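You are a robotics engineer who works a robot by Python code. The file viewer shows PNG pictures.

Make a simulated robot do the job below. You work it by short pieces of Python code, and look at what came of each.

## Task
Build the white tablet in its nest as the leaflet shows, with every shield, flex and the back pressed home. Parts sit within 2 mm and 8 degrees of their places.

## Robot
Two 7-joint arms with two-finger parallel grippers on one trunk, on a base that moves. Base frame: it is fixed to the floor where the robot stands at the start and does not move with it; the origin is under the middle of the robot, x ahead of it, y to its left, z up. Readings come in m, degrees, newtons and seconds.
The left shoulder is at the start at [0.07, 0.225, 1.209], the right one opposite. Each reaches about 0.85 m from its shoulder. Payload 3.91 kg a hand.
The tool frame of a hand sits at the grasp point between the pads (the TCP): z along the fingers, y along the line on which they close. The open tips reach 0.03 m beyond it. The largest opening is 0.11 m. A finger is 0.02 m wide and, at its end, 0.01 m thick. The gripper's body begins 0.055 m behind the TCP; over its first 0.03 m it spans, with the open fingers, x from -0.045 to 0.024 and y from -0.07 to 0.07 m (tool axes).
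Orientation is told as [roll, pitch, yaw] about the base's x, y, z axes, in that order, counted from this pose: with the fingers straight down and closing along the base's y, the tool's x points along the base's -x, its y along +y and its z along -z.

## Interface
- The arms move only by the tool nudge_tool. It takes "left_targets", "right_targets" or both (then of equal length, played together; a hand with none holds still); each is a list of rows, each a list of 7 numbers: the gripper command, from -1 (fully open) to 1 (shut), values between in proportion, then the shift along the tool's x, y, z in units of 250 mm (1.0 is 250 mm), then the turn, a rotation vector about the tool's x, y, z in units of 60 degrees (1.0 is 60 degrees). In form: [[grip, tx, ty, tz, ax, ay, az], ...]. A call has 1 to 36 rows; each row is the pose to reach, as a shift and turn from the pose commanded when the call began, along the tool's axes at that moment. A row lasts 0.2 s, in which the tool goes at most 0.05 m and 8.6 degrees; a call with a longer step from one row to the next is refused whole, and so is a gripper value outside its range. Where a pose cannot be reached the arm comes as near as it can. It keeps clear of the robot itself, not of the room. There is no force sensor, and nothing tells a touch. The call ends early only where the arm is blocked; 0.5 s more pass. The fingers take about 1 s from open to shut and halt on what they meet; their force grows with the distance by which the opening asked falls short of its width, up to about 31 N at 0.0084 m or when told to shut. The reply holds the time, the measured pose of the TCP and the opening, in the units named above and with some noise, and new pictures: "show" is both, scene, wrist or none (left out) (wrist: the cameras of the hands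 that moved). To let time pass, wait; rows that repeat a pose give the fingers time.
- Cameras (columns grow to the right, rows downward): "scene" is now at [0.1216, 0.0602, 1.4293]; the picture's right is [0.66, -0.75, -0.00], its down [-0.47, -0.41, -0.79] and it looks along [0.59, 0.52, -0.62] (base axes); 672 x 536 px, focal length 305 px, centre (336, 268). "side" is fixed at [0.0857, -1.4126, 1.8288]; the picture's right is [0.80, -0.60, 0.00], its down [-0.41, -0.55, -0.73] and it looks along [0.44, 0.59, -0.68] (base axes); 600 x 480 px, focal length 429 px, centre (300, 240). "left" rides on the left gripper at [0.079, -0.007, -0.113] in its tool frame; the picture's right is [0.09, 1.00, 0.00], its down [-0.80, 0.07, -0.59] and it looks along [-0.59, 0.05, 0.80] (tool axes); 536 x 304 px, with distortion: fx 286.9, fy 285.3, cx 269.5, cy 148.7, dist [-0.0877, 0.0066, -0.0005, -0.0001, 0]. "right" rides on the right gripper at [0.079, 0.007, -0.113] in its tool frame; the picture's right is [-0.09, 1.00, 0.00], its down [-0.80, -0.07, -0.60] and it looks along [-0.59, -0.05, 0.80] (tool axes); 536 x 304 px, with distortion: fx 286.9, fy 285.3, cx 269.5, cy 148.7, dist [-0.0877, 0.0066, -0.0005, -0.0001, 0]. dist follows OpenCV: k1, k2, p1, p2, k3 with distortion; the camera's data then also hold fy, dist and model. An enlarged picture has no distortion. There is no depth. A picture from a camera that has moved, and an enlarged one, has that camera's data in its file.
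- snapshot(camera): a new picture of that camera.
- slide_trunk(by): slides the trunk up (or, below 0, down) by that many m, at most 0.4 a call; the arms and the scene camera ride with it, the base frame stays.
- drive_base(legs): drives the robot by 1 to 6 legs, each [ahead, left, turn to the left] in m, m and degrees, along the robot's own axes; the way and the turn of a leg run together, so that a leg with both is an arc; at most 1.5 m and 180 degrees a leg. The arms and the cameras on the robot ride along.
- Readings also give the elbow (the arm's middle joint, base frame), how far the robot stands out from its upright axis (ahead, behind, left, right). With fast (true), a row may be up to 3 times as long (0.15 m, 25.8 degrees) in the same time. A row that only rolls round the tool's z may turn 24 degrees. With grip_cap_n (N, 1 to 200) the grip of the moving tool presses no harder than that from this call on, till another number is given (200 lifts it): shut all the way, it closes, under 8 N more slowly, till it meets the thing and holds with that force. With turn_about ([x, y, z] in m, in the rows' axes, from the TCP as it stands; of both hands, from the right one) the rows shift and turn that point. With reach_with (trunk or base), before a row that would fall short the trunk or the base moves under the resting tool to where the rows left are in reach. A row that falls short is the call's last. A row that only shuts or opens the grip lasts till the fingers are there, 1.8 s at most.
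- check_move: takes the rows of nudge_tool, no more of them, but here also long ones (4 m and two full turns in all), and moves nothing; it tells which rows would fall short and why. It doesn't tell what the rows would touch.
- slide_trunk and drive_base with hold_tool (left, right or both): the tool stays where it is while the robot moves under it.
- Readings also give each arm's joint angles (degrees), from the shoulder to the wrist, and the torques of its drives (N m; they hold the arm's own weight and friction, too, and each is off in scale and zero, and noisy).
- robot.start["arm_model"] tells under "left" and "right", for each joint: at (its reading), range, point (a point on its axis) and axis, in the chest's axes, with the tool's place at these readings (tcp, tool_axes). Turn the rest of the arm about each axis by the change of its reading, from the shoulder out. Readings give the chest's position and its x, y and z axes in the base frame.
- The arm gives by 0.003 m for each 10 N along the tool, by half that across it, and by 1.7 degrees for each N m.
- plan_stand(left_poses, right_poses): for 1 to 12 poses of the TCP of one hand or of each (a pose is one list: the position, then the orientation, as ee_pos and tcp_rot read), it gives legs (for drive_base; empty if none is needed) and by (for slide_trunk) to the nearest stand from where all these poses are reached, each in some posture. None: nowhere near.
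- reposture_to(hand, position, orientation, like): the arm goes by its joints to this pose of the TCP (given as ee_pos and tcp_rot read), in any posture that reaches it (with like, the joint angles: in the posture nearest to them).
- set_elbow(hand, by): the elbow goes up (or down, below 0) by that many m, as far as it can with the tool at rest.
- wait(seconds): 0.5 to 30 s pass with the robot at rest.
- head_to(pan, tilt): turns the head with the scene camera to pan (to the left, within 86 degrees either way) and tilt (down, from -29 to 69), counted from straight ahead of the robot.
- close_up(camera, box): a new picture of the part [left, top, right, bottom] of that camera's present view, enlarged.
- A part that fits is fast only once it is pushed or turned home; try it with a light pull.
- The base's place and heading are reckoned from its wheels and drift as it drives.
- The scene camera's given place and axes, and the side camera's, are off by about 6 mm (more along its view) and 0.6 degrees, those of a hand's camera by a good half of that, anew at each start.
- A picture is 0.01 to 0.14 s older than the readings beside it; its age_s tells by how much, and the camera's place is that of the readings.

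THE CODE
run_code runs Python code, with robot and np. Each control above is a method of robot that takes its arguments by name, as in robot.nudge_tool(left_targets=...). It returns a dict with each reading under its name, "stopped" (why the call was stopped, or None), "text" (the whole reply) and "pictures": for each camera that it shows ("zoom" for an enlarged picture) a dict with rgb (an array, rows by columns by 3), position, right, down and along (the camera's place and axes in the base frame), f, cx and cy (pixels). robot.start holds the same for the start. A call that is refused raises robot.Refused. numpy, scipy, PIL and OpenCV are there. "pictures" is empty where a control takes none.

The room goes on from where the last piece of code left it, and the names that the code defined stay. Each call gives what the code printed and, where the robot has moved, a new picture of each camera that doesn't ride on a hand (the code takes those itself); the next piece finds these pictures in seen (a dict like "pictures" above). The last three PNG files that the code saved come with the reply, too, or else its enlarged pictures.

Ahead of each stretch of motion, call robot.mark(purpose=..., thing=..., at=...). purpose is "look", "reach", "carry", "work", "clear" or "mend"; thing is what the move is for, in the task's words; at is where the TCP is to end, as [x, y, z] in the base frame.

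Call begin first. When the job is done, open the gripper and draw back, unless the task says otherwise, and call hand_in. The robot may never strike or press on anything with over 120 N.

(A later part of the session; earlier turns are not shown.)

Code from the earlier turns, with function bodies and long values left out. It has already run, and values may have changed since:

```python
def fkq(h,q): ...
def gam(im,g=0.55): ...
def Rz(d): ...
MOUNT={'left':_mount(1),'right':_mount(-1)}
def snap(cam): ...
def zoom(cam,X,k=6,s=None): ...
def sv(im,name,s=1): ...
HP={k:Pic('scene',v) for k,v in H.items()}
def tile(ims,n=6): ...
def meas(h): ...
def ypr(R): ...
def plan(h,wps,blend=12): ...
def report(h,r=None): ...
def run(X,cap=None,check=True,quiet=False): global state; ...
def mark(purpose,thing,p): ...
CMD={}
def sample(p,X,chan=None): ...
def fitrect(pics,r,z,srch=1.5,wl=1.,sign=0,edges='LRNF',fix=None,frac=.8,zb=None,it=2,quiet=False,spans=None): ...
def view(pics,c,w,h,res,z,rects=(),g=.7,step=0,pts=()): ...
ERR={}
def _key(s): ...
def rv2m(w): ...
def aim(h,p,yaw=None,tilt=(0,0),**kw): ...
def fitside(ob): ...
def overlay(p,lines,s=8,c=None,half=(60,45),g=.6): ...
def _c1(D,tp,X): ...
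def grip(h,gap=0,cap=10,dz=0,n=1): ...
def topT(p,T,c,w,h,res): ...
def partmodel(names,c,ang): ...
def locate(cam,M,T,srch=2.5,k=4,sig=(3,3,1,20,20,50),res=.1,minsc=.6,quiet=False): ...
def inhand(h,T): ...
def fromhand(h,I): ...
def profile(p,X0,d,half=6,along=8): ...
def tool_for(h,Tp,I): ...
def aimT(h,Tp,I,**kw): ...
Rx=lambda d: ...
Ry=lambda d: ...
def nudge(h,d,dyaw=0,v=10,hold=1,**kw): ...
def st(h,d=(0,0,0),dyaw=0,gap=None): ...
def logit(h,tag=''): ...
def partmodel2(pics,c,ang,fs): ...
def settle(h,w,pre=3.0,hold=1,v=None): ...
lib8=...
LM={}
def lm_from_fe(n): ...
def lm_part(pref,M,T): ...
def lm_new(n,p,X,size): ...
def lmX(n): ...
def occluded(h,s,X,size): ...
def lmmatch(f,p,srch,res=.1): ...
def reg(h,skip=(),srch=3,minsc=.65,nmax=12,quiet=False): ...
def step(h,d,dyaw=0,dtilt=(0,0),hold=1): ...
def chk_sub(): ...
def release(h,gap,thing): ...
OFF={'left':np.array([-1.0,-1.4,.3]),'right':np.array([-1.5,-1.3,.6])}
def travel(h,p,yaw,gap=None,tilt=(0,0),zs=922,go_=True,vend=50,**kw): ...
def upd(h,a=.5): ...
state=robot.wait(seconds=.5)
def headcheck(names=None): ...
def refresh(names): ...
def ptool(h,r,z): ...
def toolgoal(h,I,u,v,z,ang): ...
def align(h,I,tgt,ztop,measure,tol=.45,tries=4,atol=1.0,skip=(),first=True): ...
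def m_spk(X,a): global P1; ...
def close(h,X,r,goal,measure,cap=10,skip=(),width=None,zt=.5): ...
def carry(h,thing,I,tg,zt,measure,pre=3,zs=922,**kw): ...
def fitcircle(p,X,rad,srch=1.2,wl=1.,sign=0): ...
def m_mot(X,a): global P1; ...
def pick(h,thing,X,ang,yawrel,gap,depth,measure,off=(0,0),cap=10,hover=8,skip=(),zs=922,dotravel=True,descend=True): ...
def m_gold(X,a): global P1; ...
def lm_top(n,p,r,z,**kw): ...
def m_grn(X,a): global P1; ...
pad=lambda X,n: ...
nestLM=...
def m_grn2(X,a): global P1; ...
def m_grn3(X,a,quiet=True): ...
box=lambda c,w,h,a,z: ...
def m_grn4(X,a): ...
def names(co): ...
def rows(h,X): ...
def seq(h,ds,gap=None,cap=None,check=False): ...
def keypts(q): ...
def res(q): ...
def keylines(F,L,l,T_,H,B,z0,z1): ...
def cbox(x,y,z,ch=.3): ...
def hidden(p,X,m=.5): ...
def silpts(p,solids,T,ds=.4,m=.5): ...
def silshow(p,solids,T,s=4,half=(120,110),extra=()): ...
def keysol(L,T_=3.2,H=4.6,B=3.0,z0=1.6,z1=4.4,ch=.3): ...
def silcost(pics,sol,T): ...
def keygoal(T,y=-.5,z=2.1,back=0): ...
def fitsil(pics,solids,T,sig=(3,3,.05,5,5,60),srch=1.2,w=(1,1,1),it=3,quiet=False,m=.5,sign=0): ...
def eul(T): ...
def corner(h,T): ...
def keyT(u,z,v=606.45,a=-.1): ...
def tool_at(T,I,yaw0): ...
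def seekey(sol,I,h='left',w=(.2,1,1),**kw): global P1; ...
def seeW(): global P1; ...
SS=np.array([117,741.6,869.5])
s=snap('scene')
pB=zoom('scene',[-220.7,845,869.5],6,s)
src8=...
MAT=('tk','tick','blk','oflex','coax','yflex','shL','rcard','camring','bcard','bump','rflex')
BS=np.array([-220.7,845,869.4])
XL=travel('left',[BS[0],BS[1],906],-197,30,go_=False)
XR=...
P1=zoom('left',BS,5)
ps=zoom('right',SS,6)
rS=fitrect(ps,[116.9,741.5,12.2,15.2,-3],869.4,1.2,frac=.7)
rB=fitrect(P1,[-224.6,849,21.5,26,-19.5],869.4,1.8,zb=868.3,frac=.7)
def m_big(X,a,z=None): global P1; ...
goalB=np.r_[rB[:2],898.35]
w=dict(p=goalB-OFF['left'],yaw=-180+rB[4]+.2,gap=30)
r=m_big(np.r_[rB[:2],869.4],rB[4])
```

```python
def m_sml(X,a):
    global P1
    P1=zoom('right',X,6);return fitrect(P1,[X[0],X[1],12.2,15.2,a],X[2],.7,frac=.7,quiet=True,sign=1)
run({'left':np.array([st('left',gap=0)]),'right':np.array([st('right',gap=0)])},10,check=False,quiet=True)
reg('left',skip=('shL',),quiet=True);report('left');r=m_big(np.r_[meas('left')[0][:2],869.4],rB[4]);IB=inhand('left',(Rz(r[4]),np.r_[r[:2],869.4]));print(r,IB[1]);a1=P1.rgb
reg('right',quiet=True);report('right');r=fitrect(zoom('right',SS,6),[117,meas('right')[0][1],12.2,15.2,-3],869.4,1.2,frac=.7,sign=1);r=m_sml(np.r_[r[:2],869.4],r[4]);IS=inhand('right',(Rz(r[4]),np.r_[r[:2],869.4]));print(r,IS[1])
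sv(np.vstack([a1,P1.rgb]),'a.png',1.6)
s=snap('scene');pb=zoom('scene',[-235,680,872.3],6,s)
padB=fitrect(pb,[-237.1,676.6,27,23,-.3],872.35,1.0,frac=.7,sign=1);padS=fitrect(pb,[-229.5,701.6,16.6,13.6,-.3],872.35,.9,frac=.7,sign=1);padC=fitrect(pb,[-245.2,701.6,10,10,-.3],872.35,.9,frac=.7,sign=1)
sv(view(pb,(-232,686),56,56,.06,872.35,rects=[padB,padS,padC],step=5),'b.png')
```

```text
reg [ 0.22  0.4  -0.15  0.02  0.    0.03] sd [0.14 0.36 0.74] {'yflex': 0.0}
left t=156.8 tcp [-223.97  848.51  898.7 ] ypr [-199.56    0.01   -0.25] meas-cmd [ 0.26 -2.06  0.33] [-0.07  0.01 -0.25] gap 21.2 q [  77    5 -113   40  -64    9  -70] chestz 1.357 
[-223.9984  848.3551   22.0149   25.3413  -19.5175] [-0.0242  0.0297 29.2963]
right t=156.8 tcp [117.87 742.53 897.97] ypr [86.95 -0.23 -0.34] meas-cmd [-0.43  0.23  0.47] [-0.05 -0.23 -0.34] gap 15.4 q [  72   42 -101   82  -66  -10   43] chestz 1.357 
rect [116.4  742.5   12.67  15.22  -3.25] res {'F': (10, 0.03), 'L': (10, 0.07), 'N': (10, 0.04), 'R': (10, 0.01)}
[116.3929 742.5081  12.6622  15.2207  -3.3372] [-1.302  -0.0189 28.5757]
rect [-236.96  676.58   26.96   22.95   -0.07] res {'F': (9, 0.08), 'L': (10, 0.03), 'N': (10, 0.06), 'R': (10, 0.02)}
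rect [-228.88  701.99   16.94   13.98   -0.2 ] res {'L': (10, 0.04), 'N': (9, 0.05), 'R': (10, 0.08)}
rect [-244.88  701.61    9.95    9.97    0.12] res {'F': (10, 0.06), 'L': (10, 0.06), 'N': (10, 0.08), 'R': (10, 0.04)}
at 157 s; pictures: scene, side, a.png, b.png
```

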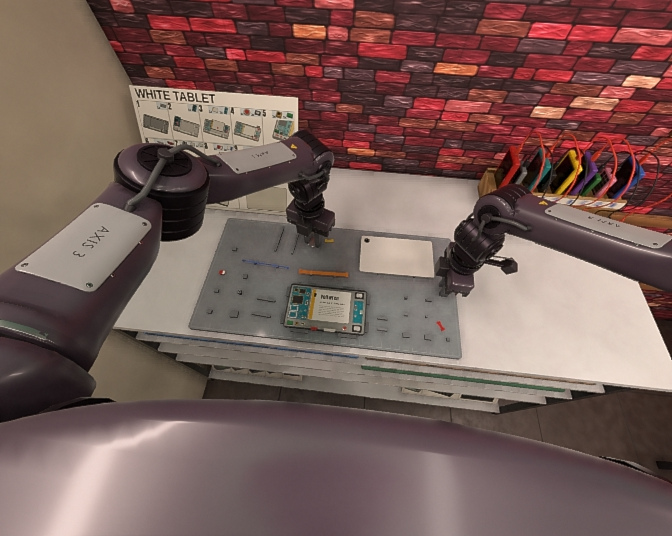

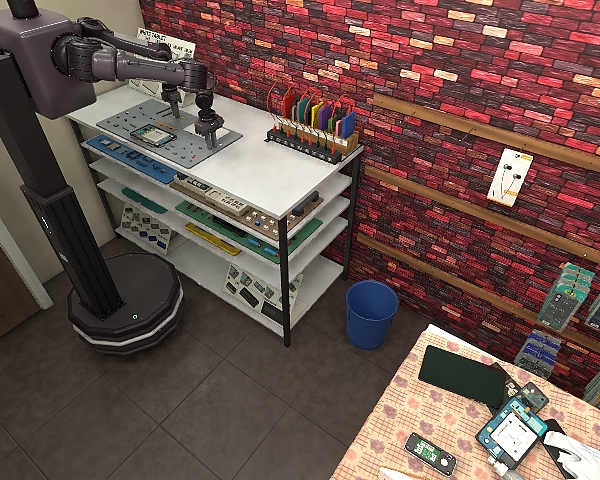

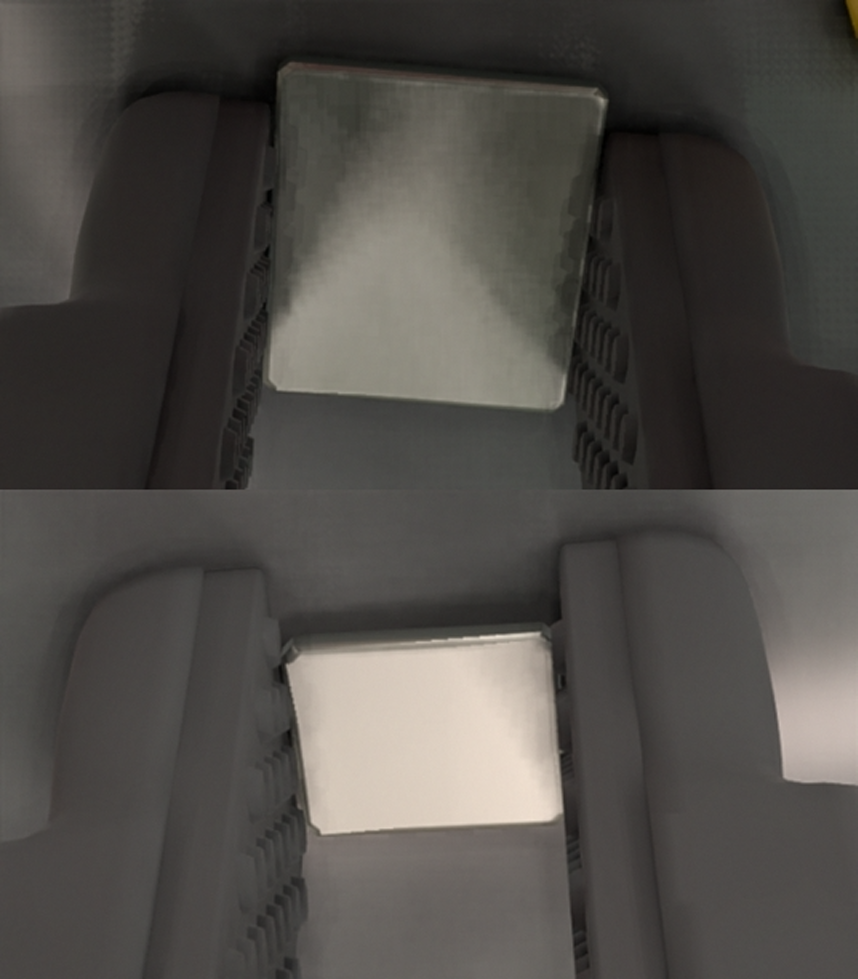

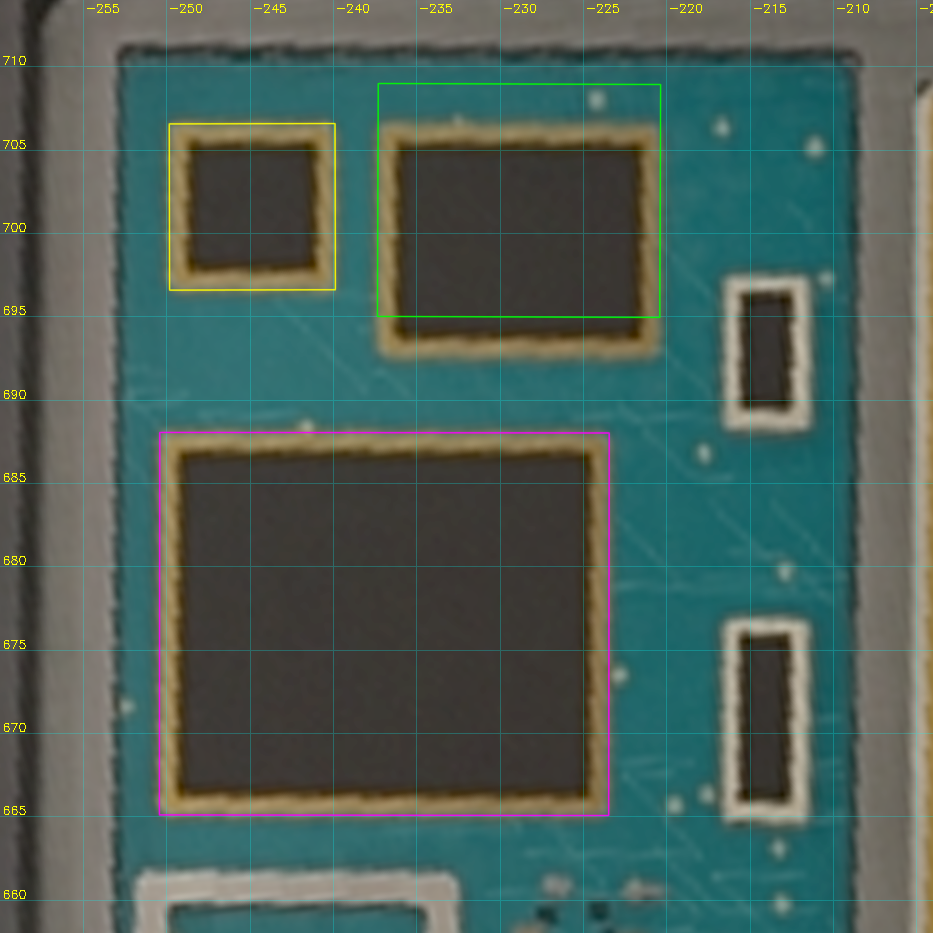

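```python
padS=fitrect(pb,[-228.9,699.6,17,14,-.2],872.35,.9,frac=.7,sign=1)
LM.pop('shL',None)
tgB=[padB[0],padB[1],-90.15]
IB,e=carry('left','big shield',IB,tgB,874.8,m_big,pre=2,tries=0,skip=MAT+('mchipL',))
report('left');sv(P1.rgb,'a.png',2)
```

```text
rect [-228.89  699.56   17.01   13.99   -0.12] res {'F': (10, 0.06), 'L': (10, 0.04), 'N': (10, 0.07), 'R': (10, 0.06)}
0 err [0.28 0.33 1.31] ang 0.13 off [ 0.19 -1.32 -0.7 ] inhand [-0.21  0.08 29.3 ]
left t=160.5 tcp [-236.33  677.08  905.41] ypr [-270.02   -0.18   -0.27] meas-cmd [ 0.19 -1.32 -0.7 ] [ 0.17 -0.18 -0.27] gap 21.2 q [  86   26 -124   96  -55   -7 -111] chestz 1.364
at 161 s; pictures: scene, side, a.png
```

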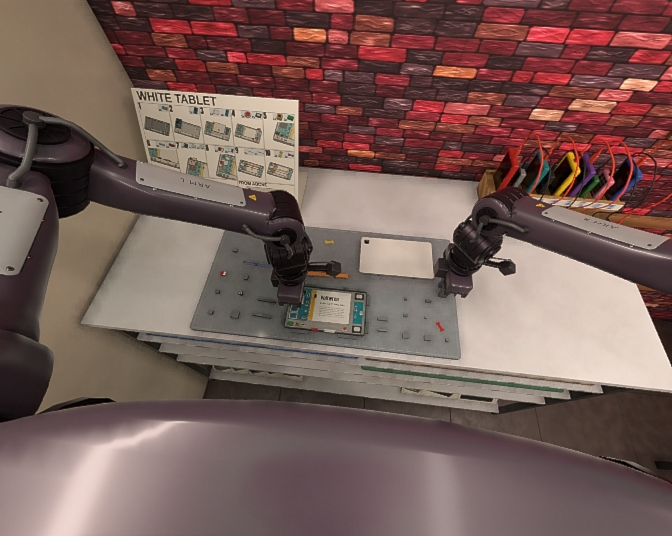

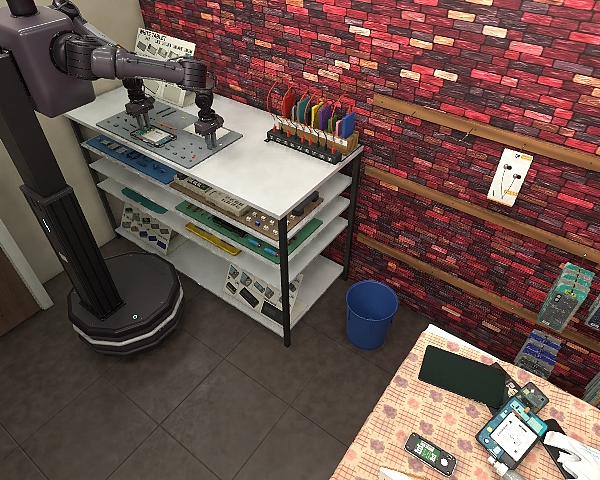

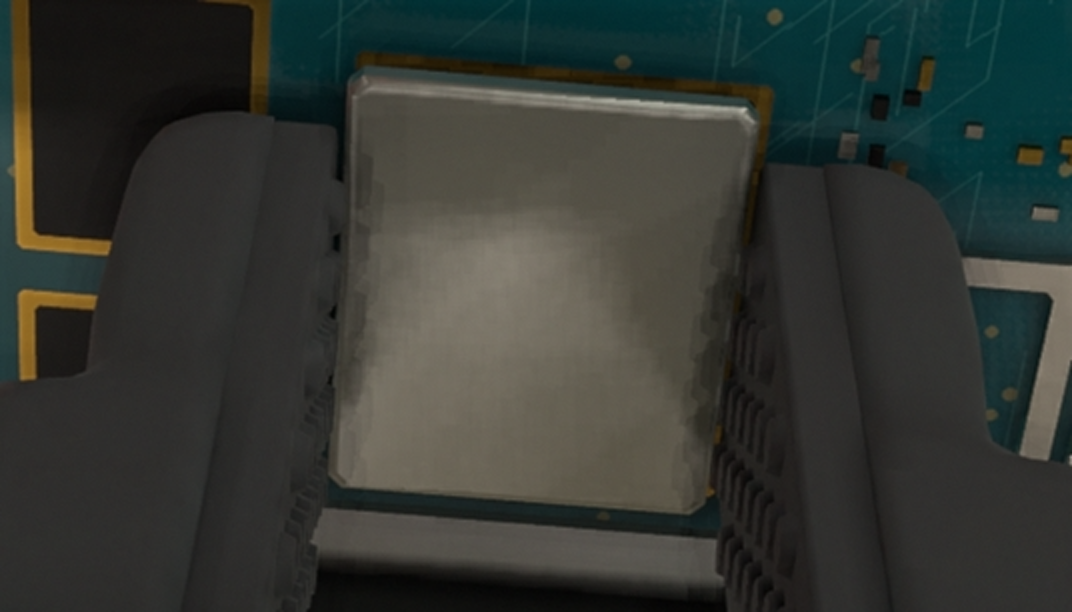

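```python
step('left',[-.2,-.15,-1.4])
IB,e=align('left',IB,tgB,874.8,m_big,tries=0,skip=MAT+('mchipL',))
if np.abs(e[:2]).max()<.8:
    release('left',26,'big shield')
    reg('left',skip=MAT+('mchipL',),quiet=True);report('left');print(m_big(np.r_[padB[:2],873.7],-90),padB);PB0=P1
sv(P1.rgb,'a.png',2)
```

```text
0 err [0.01 0.18 0.74] ang 0.11 off [ 0.12 -1.38  0.13] inhand [-0.22  0.06 29.3 ]
left t=161.8 tcp [-237.02  676.89  904.09] ypr [-270.06   -0.14   -0.28] meas-cmd [-0.31 -1.37 -0.61] [ 0.13 -0.14 -0.28] gap 26.4 q [  86   26 -124   96  -55   -7 -112] chestz 1.364 
[-237.3137  676.5684   22.7979   25.4837  -90.0821] [-236.9634  676.5822   26.9602   22.9484   -0.0695]
at 162 s; pictures: scene, side, a.png
```

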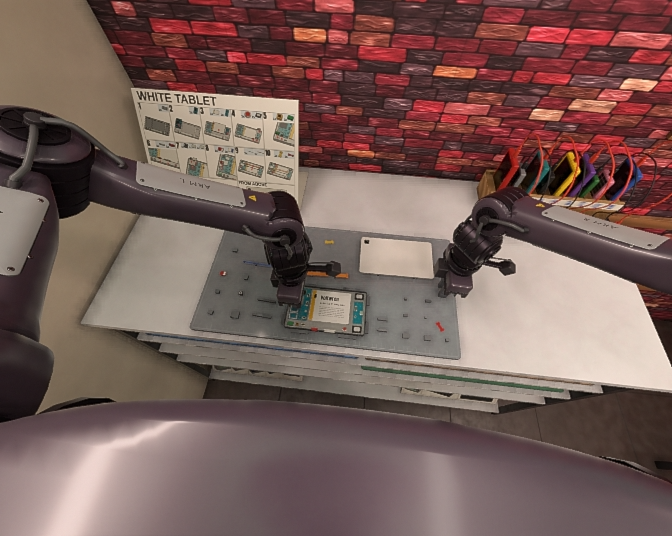

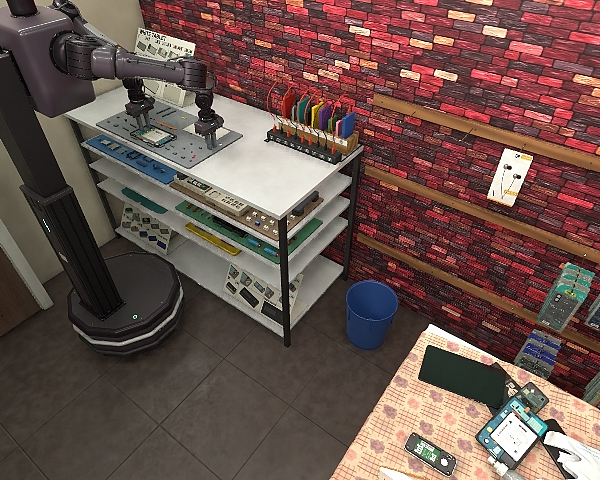

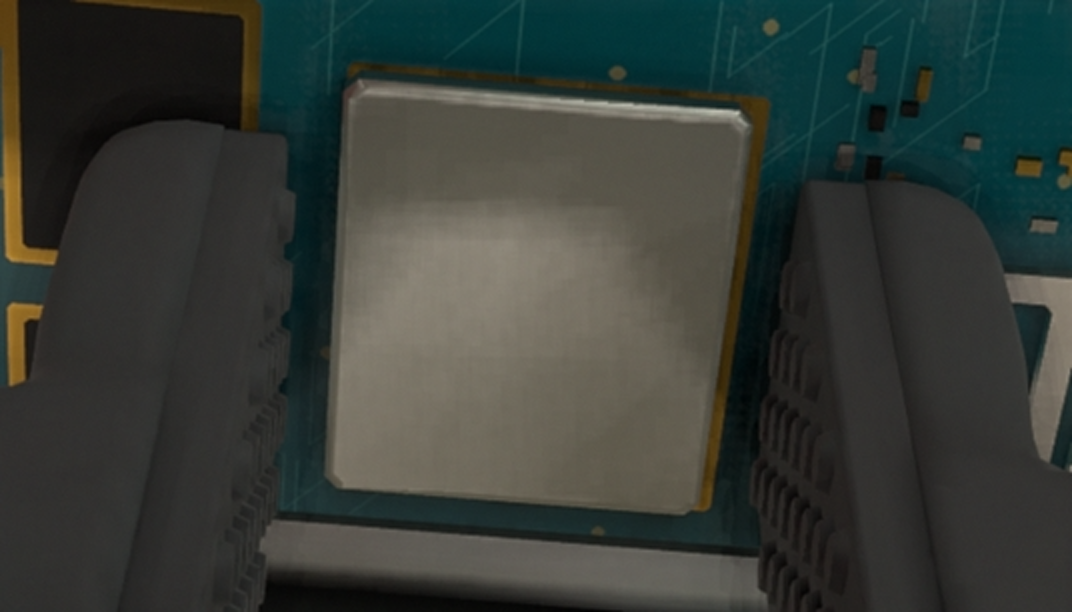

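```python
def torq(h): return np.array(state[h+'_joint torques'] if h+'_joint torques' in state else state[[k for k in state if k.startswith(h) and 'torq' in k][0]])
def press(h,thing,X,over=6,lift=3,gap=.5,yaw=None,hold=1):
    """shut the fingers over X (top of the part) and press down"""
    mark('work',thing,[X[0],X[1],X[2]+29.9]);c=CMD[h];p=np.array([X[0],X[1],X[2]+29.9])-OFF[h];yw=c['yaw'] if yaw is None else yaw
    S=lambda p,g: np.r_[p,yw,c['tilt'],g]
    up=np.r_[c['p'][:2],max(c['p'][2],p[2]+lift)];n=max(1,int(np.ceil(max(np.linalg.norm(up[:2]-p[:2])/20,abs(c['gap']-gap)/14))))
    R=([st(h,up-c['p'])] if up[2]>c['p'][2]+.5 else [])+[S(np.r_[up[:2]+(p[:2]-up[:2])*k/n,up[2]],gap) for k in range(1,n+1)]
    R+=[S(p+[0,0,1],gap),S(p+[0,0,-over/3],gap),S(p+[0,0,-2*over/3],gap)]+[S(p+[0,0,-over],gap)]*(1+hold)
    return run({h:np.array(R)},check=False,quiet=True)
t0=torq('left');OFF['left']=np.array([0,-1.35,-.3])
press('left','big shield',[padB[0],padB[1],873.7],over=6)
reg('left',skip=MAT+('mchipL',),quiet=True);report('left');print(t0.round(1),torq('left').round(1))
P1=zoom('left',np.r_[padB[:2],873.7],5);sv(P1.rgb,'a.png',2)
```

```text
reg [0. 0. 0. 0. 0. 0.] sd [0.8 0.8 0.8] {'mconn2': 0.64, 'mconn1': 0.67, 'batf4': 0.77, 'mconn4': 0.74, 'grn': 0.8, 'goldin': 0.96, 'nconn': 0.86}
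left t=165.1 tcp [-237.19  677.16  904.42] ypr [-270.21   -0.03   -0.15] meas-cmd [-0.23 -0.78  6.52] [-0.02 -0.03 -0.15] gap 0.0 q [  86   27 -124   96  -55   -7 -112] chestz 1.364 
[14.9  0.   4.6  1.2 -0.2 -0.   0. ] [10.  -0.5  2.2 -0.1  0.6 -0.3 -0. ]
at 166 s; pictures: scene, side, a.png
```

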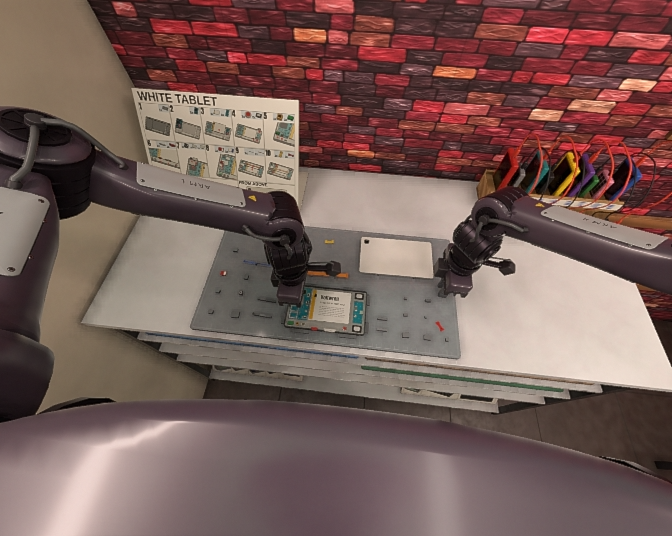

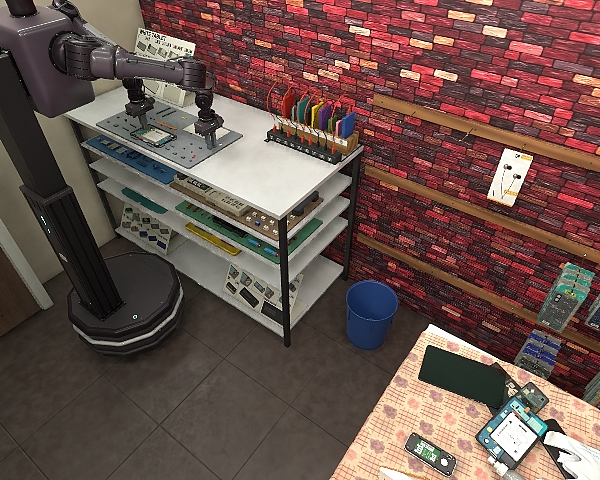

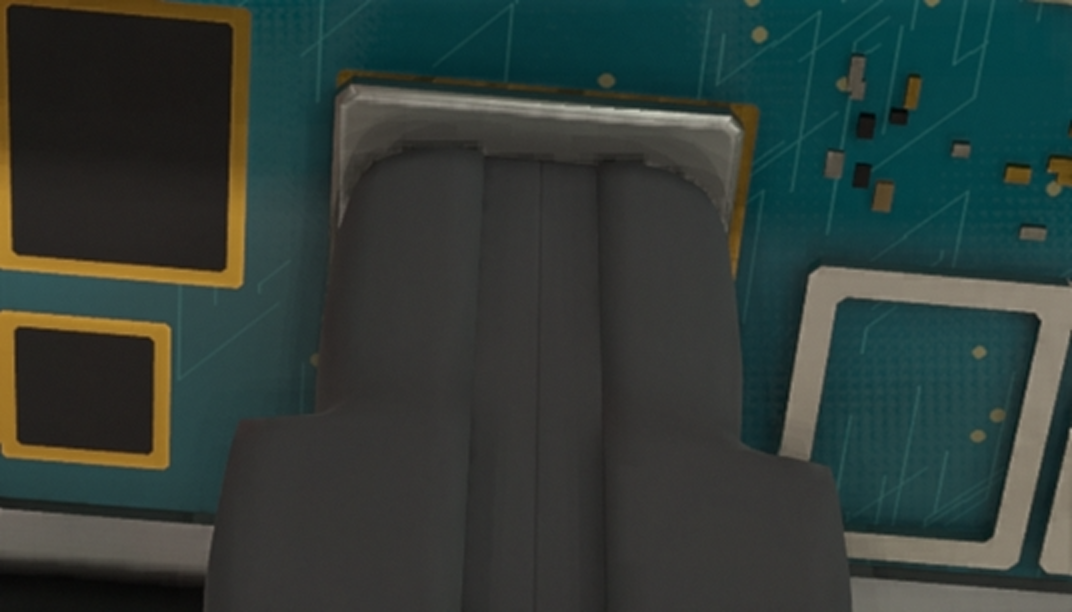

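```python
LASTKEY={}
def _base(s,E=None):
    if s.cam not in MOUNT: return s.Rg,s.tg
    if not hasattr(s,'key'):
        k=_key(s);lk=LASTKEY.get(s.cam);s.key=lk if lk and np.linalg.norm(np.array(lk[1:])-s.tg)<.25 else k
    e=(ERR if E is None else E).get(s.key)
    if e is None: return s.Rg,s.tg
    Rm,tm=MOUNT[s.cam];c=s.tg-s.Rg@Rm.T@tm;Q=rv2m(e[3:]/1000)
    return Q@s.Rg,c+e[:3]+Q@(s.tg-c)
src8=src8.replace("key=_key(s);ERR.pop","key=_key(s);LASTKEY[h]=key;ERR.pop");exec(src8)
reg('left',skip=MAT+('mchipL',));report('left')
def force(h,dt):
    q=np.array(state[h+'_joint angles'],float);f=lambda q:np.array(fkq(h,q)[0]);J=np.stack([(f(q+np.eye(7)[i]*.1)-f(q))/np.radians(.1) for i in range(7)],1)
    return np.linalg.lstsq(J.T,-dt,rcond=None)[0],J
try: print(force('left',torq('left')-t0))
except Exception as ex: print(ex)
P1=zoom('left',np.r_[padB[:2],873.7],6)
for p in(PB0,P1): print(profile(p,(-224,676.6,873.7),(1,0,0),2.5,6))
print([profile(p,(-225.5,676.6,873.7),(0,1,0),13,.3) for p in(PB0,P1)])
```

```text
reg [ 0.36 -0.58 -0.44  0.69 -0.35  1.32] sd [0.07 0.06 0.16] {'mconn2': 0.1, 'mconn1': 0.07, 'batf4': 0.07, 'mconn4': 0.08, 'grn': 0.38, 'goldin': 0.11, 'nconn': 0.03}
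left t=165.1 tcp [-236.84  676.57  903.88] ypr [-270.13    0.01   -0.14] meas-cmd [ 0.13 -1.37  5.98] [ 0.06  0.01 -0.14] gap 0.0 q [  86   27 -124   96  -55   -7 -112] chestz 1.364 
(array([-3.2535,  2.7729, 17.5551]), array([[ 0.4581,  0.101 ,  0.2114, -0.3922,  0.0977, -0.1765,  0.    ],
       [-0.0001,  0.3842, -0.3874, -0.1947, -0.2447, -0.0704, -0.    ],
       [ 0.3543, -0.0067,  0.2493,  0.0279,  0.0012, -0.0007,  0.    ]]))
[(-224.9, 56.2), (-224.45, 25.8), (-224.05, -117.2), (-223.4, 3.3), (-223.1, 2.0), (-222.9, -1.6), (-222.5, 3.2), (-222.05, 1.6), (-221.7, 3.4)]
[(-225.85, 8.6), (-225.55, 5.3), (-225.15, 5.3), (-224.6, 72.4), (-224.2, 43.7), (-223.8, -120.1), (-223.25, 12.2), (-222.9, -9.6), (-222.35, 5.7), (-221.9, 1.7), (-221.65, 2.5)]
[[(664.0, 3.3), (664.55, -8.7), (665.1, 7.9), (666.05, 32.8), (666.6, -12.7), (667.15, -1.8), (669.65, 1.7), (675.85, -4.4), (678.45, 1.6), (684.55, -3.9), (685.1, 3.5), (685.75, -1.6), (687.25, 19.0), (687.7, -58.1), (687.9, -63.1), (688.25, 7.4), (688.65, 7.6)], [(663.65, -1.8), (664.35, -6.8), (664.65, -8.5), (665.15, 20.4), (665.8, 29.0), (666.15, 14.3), (666.45, -10.2), (667.9, -1.8), (668.55, -3.3), (668.8, -4.3), (669.1, -2.9), (669.55, -4.3), (670.2, -1.5), (670.7, -1.7), (671.05, -2.0), (672.15, -1.9), (672.35, 2.0), (673.6, 4.6), (673.9, -2.3), (674.55, -2.6), (674.8, 1.7), (678.2, 2.5), (678.55, -2.9), (679.75, -4.5), (681.05, 1.6), (683.9, -1.9), (684.25, 3.5), (684.55, 2.6), (684.8, 3.7), (685.15, 2.6), (685.55, -1.6), (685.8, 2.5), (686.55, 2.5), (687.2, 18.5), (687.5, -28.7), (687.8, -68.8), (688.1, 9.6), (689.0, 10.7), (689.45, 7.3)]]
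at 166 s; pictures: 2419_zoom.png, 2420_zoom.png, 2423_zoom.png
```

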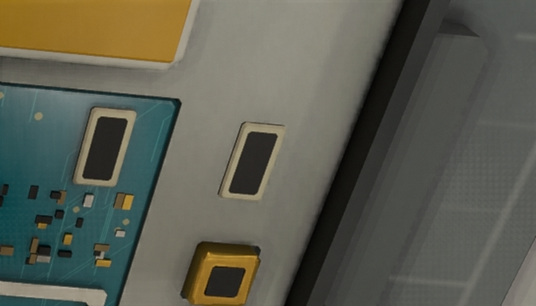

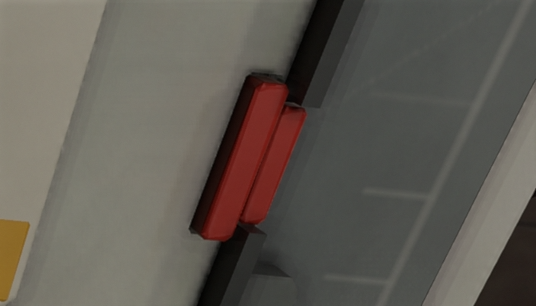

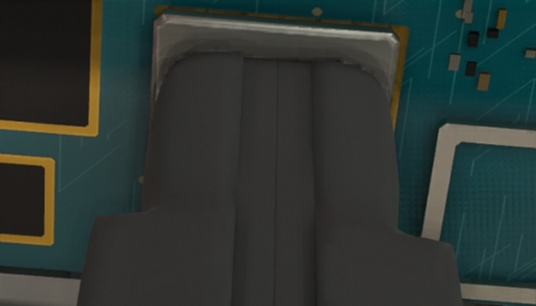

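```python
PB1=P1
def prof(p,X0,d,half,along):
    d=np.array(d,float);t=np.cross([0,0,1],d);s_=np.arange(-half,half,.02)
    v,ok=sample(p,np.array(X0,float)+s_[None,:,None]*d+np.linspace(-along,along,41)[:,None,None]*t);return s_+np.array(X0)@d,v.mean(0)
a=view(PB0,(-225,676.6),8,30,.025,872.35,g=.6);b=view(PB1,(-225,676.6),8,30,.025,872.35,g=.6)
sv(np.ascontiguousarray(np.rot90(np.hstack([a,b]))),'a.png')
for p in(PB0,PB1):
    s_,v=prof(p,(-224.5,676.6,872.35),(1,0,0),2.5,6);g=np.gradient(v,axis=0)*50
    from scipy.signal import find_peaks
    for ch in(0,2): pk,_=find_peaks(np.abs(g[:,ch]),height=8,distance=8);print(ch,[(round(s_[i],2),int(g[i,ch])) for i in pk])
```

```text
0 [(np.float64(-225.54), 57), (np.float64(-225.08), 26), (np.float64(-224.68), -117)]
2 [(np.float64(-224.6), -17), (np.float64(-224.08), 43), (np.float64(-223.68), -54)]
0 [(np.float64(-226.48), 8), (np.float64(-225.24), 73), (np.float64(-224.82), 45), (np.float64(-224.46), -122), (np.float64(-223.84), 12), (np.float64(-223.54), -8)]
2 [(np.float64(-224.36), -19), (np.float64(-223.88), 48), (np.float64(-223.56), -62)]
at 166 s; pictures: a.png
```

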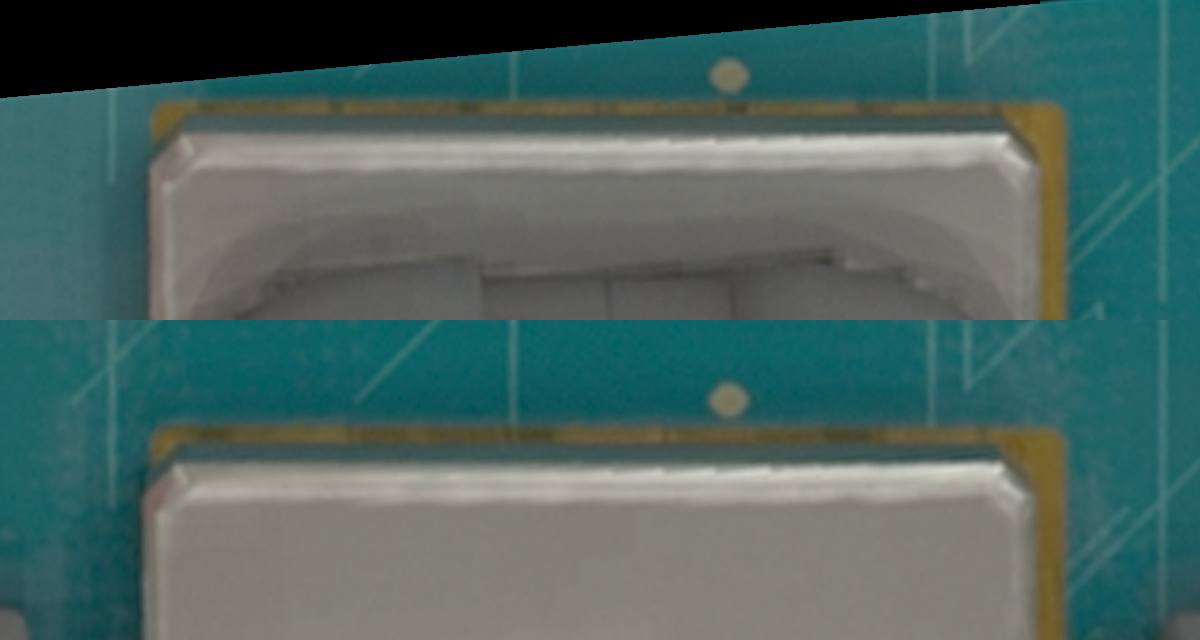

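```python
mark('work','big shield',[-236.8,678.2,903.9])
seq('left',[[0,0,2.6],[0,0,5.2],[0,0,5.2],[0,.9,5.2],[0,1.8,5.2],[0,1.8,5.2]])
reg('left',skip=MAT+('mchipL',));report('left');print(force('left',torq('left')-t0)[0])
PB2=zoom('left',np.r_[padB[:2],873.7],6)
a=view(PB2,(-225,676.6),8,30,.025,872.35,g=.6)
sv(np.ascontiguousarray(np.rot90(np.hstack([a,b]))),'a.png');sv(PB2.rgb,'b.png',2)
```

```text
reg [-0.52 -1.78 -1.04 -0.31  0.16 -1.35] sd [0.09 0.07 0.18] {'mconn2': 0.18, 'mconn1': 0.06, 'batf4': 0.53, 'mconn4': 0.47, 'grn': 0.43, 'goldin': 0.04, 'nconn': 0.07}
left t=167.4 tcp [-237.51  676.51  903.64] ypr [-270.26   -0.06    0.01] meas-cmd [-0.55 -3.22  0.54] [-0.07 -0.06  0.01] gap 0.0 q [  86   27 -124   96  -55   -7 -112] chestz 1.363 
[-1.554  -0.3715  2.4294]
at 169 s; pictures: scene, side, a.png, b.png
```

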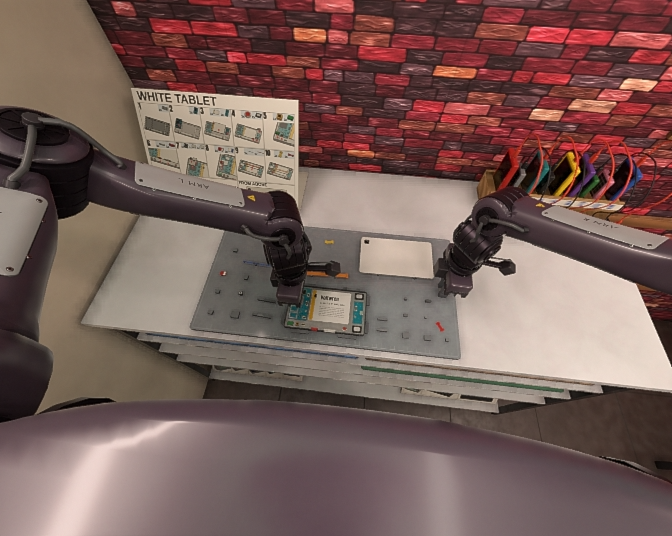

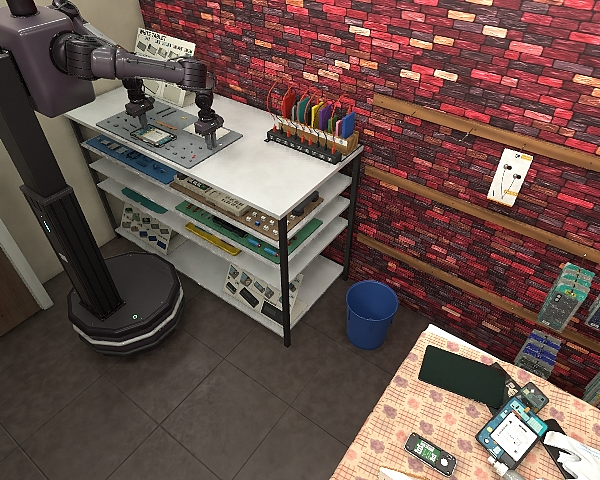

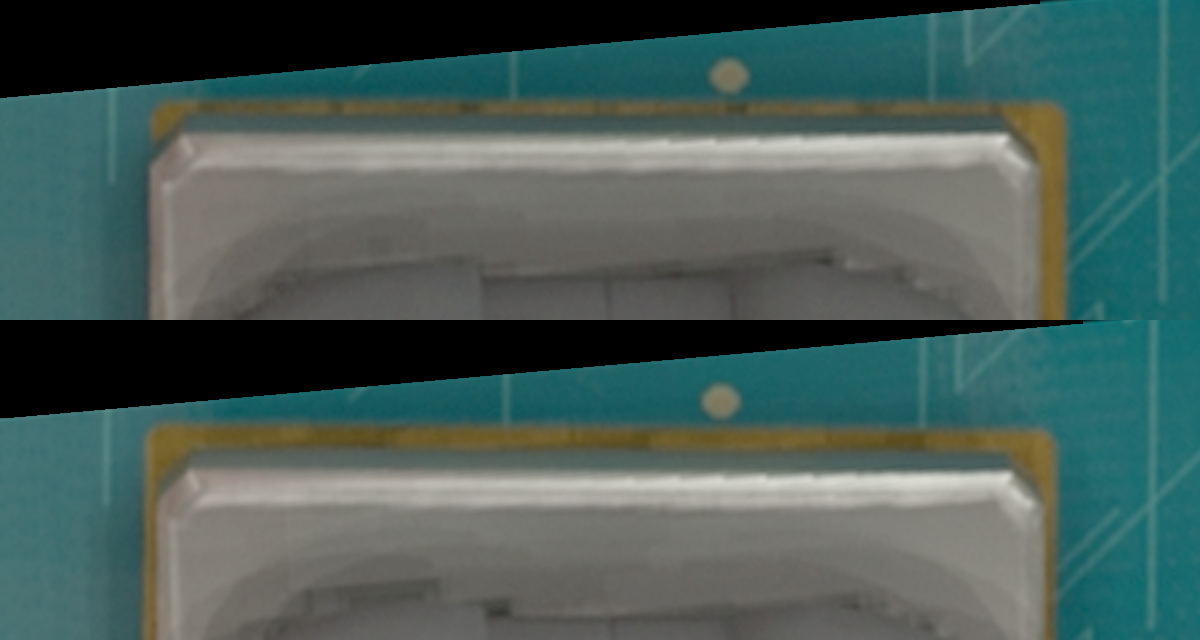

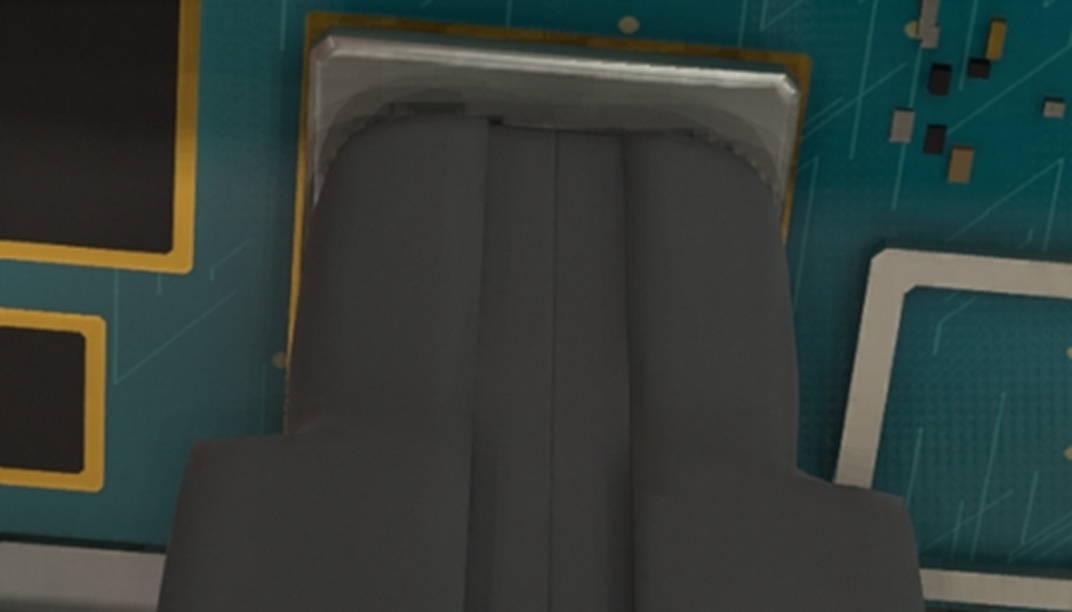

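```python
headcheck(nestLM)
s=snap('scene');pn=zoom('scene',[-150,660,873],5,s)
sv(np.vstack([view(pn,(-160,660),230,140,.2,872,step=20),view(HP['nest'],(-160,660),230,140,.2,872,step=20)]),'a.png')
```

```text
{'nconn': (0.96, (0.0, 0.2)), 'batf0': (0.98, (0.1, 0.2)), 'batf1': (0.98, (0.1, 0.1)), 'batf2': (0.91, (0.0, 0.2)), 'batf3': (0.92, (0.0, 0.1)), 'batf4': (0.98, (0.1, 0.2)), 'mchipS': (0.22, (1.0, -2.1)), 'mconn1': (0.93, (-0.1, 0.8)), 'mconn2': (0.85, (-0.2, 0.7)), 'mconn4': (0.71, (-0.3, 0.7)), 'mslots': (0.8, (-0.2, 0.8)), 'mchipL': (-1.0, (-4.0, -4.0)), 'subf0': (0.92, (0.0, 0.1)), 'subf1': (0.83, (0.1, 0.1)), 'subf2': (0.94, (0.0, 0.1)), 'subf3': (0.81, (0.1, 0.1)), 'spk1': (0.98, (0.1, 0.1)), 'spk2': (0.95, (0.0, 0.1)), 'mot': (0.73, (-0.0, 0.1)), 'blkA': (0.96, (-0.0, 0.0)), 'blkB': (0.98, (-0.0, 0.0)), 'goldin': (0.87, (-0.0, 0.2)), 'grn': (0.95, (0.1, 0.2)), 'redkey': (0.92, (0.0, 0.2))}
at 170 s; pictures: a.png
```

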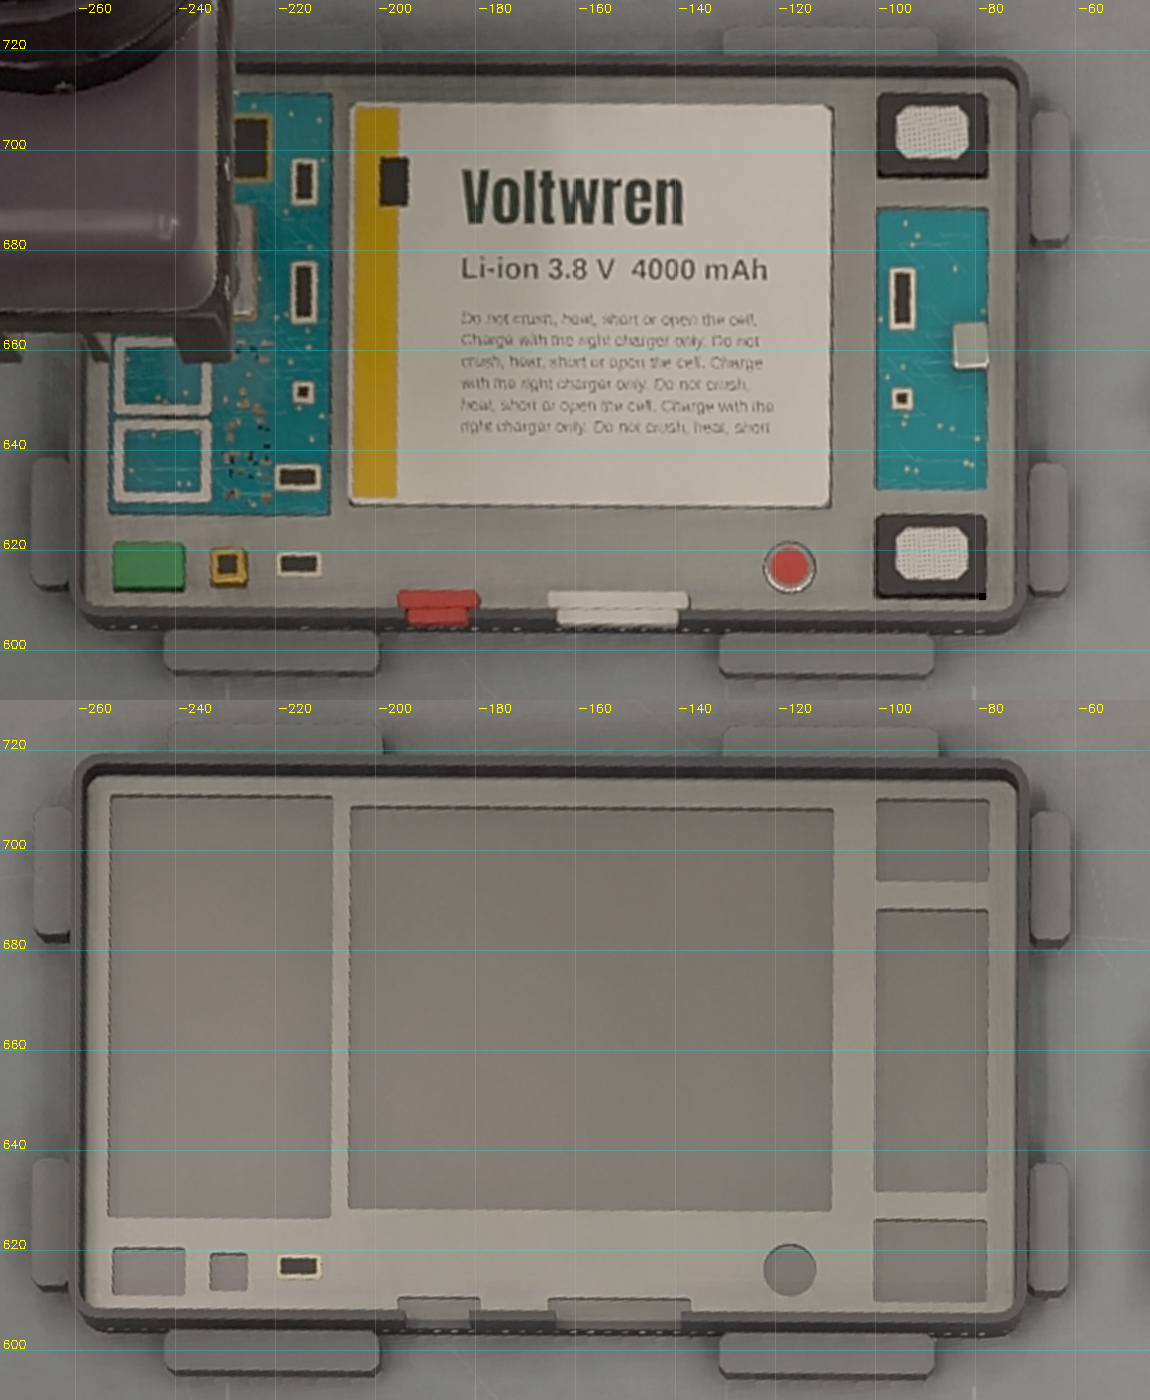

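```python
LM.pop('mchipL');nestLM.remove('mchipL')
old={n:lmX(n).copy() for n in nestLM}
refresh([n for n in nestLM if n!='mchipS']);dB=np.mean([lmX(n)-old[n] for n in('mconn1','mconn2','mslots')],0);print(dB)
LM.pop('mchipS');nestLM.remove('mchipS')
s=snap('scene');pc=zoom('scene',[-379.6,678.1,879.6],6,s)
try: print(fitcircle(pc,[-379.6,678.1,879.6],3.9,1.0,sign=1))
except Exception as ex: print(ex)
padS[:2]+=[-.1,.78];padC[:2]+=[-.05,.8]
CM=np.array([-379.6,678.1,879.6])
tgS=[padS[0],padS[1],89.85]
xs,ys=toolgoal('right',IS,tgS[0],tgS[1],874.9,tgS[2]);print(xs,ys)
OFF['left']=np.array([-.3,-1.4,-.2]);OFF['right']=np.array([-1.35,-2.0,.9])
mark('carry','small shield',xs)
c=CMD['left']
XL=plan('left',[dict(p=c['p']+[0,0,16],v=60),dict(p=np.r_[-330,678,930],yaw=-190,gap=16),dict(p=np.r_[CM[:2],922]-OFF['left'],yaw=-90),dict(p=np.r_[CM[:2],915]-OFF['left'],v=40)])
XR=travel('right',xs+[0,0,2.2],ys[0],go_=False,vend=40)
print(len(XL),len(XR))
XR=np.vstack([[st('right')]*max(0,len(XL)-len(XR)+2),XR])
run({'left':XL,'right':XR},quiet=True)
IS,e=align('right',IS,tgS,874.9,m_sml,tries=0,skip=MAT);report('right');sv(P1.rgb,'a.png',2)
reg('left',skip=('camring',));report('left');pcl=zoom('left',CM,6);sv(gam(pcl.rgb),'b.png',2)
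```

```text
[-0.1725  0.7617  0.    ]
(array([-379.7318,  678.1614]), np.float64(3.7055336964725076), np.float64(0.05575205774629202))
[-229.0879  701.8082  903.4674] [180.1375  -0.2293  -0.3374]
26 18
Traceback (most recent call last):
  File "code154", line 19, in <module>
    run({'left':XL,'right':XR},quiet=True)
    ~~~^^^^^^^^^^^^^^^^^^^^^^^^^^^^^^^^^^^
RuntimeError: left hand would fall short: row 25, 26, 27, 28 (row 25: joint 3, 7 at its end (1 is at the shoulder); short by 0.003 m and 130.0 degrees; another posture of the arm reaches the last pose; with reach_with the robot looks for a place from which the rows are in reach)
at 170 s; pictures: scene, side, 2486_zoom.png, 2487_zoom.png, 2489_zoom.png
```

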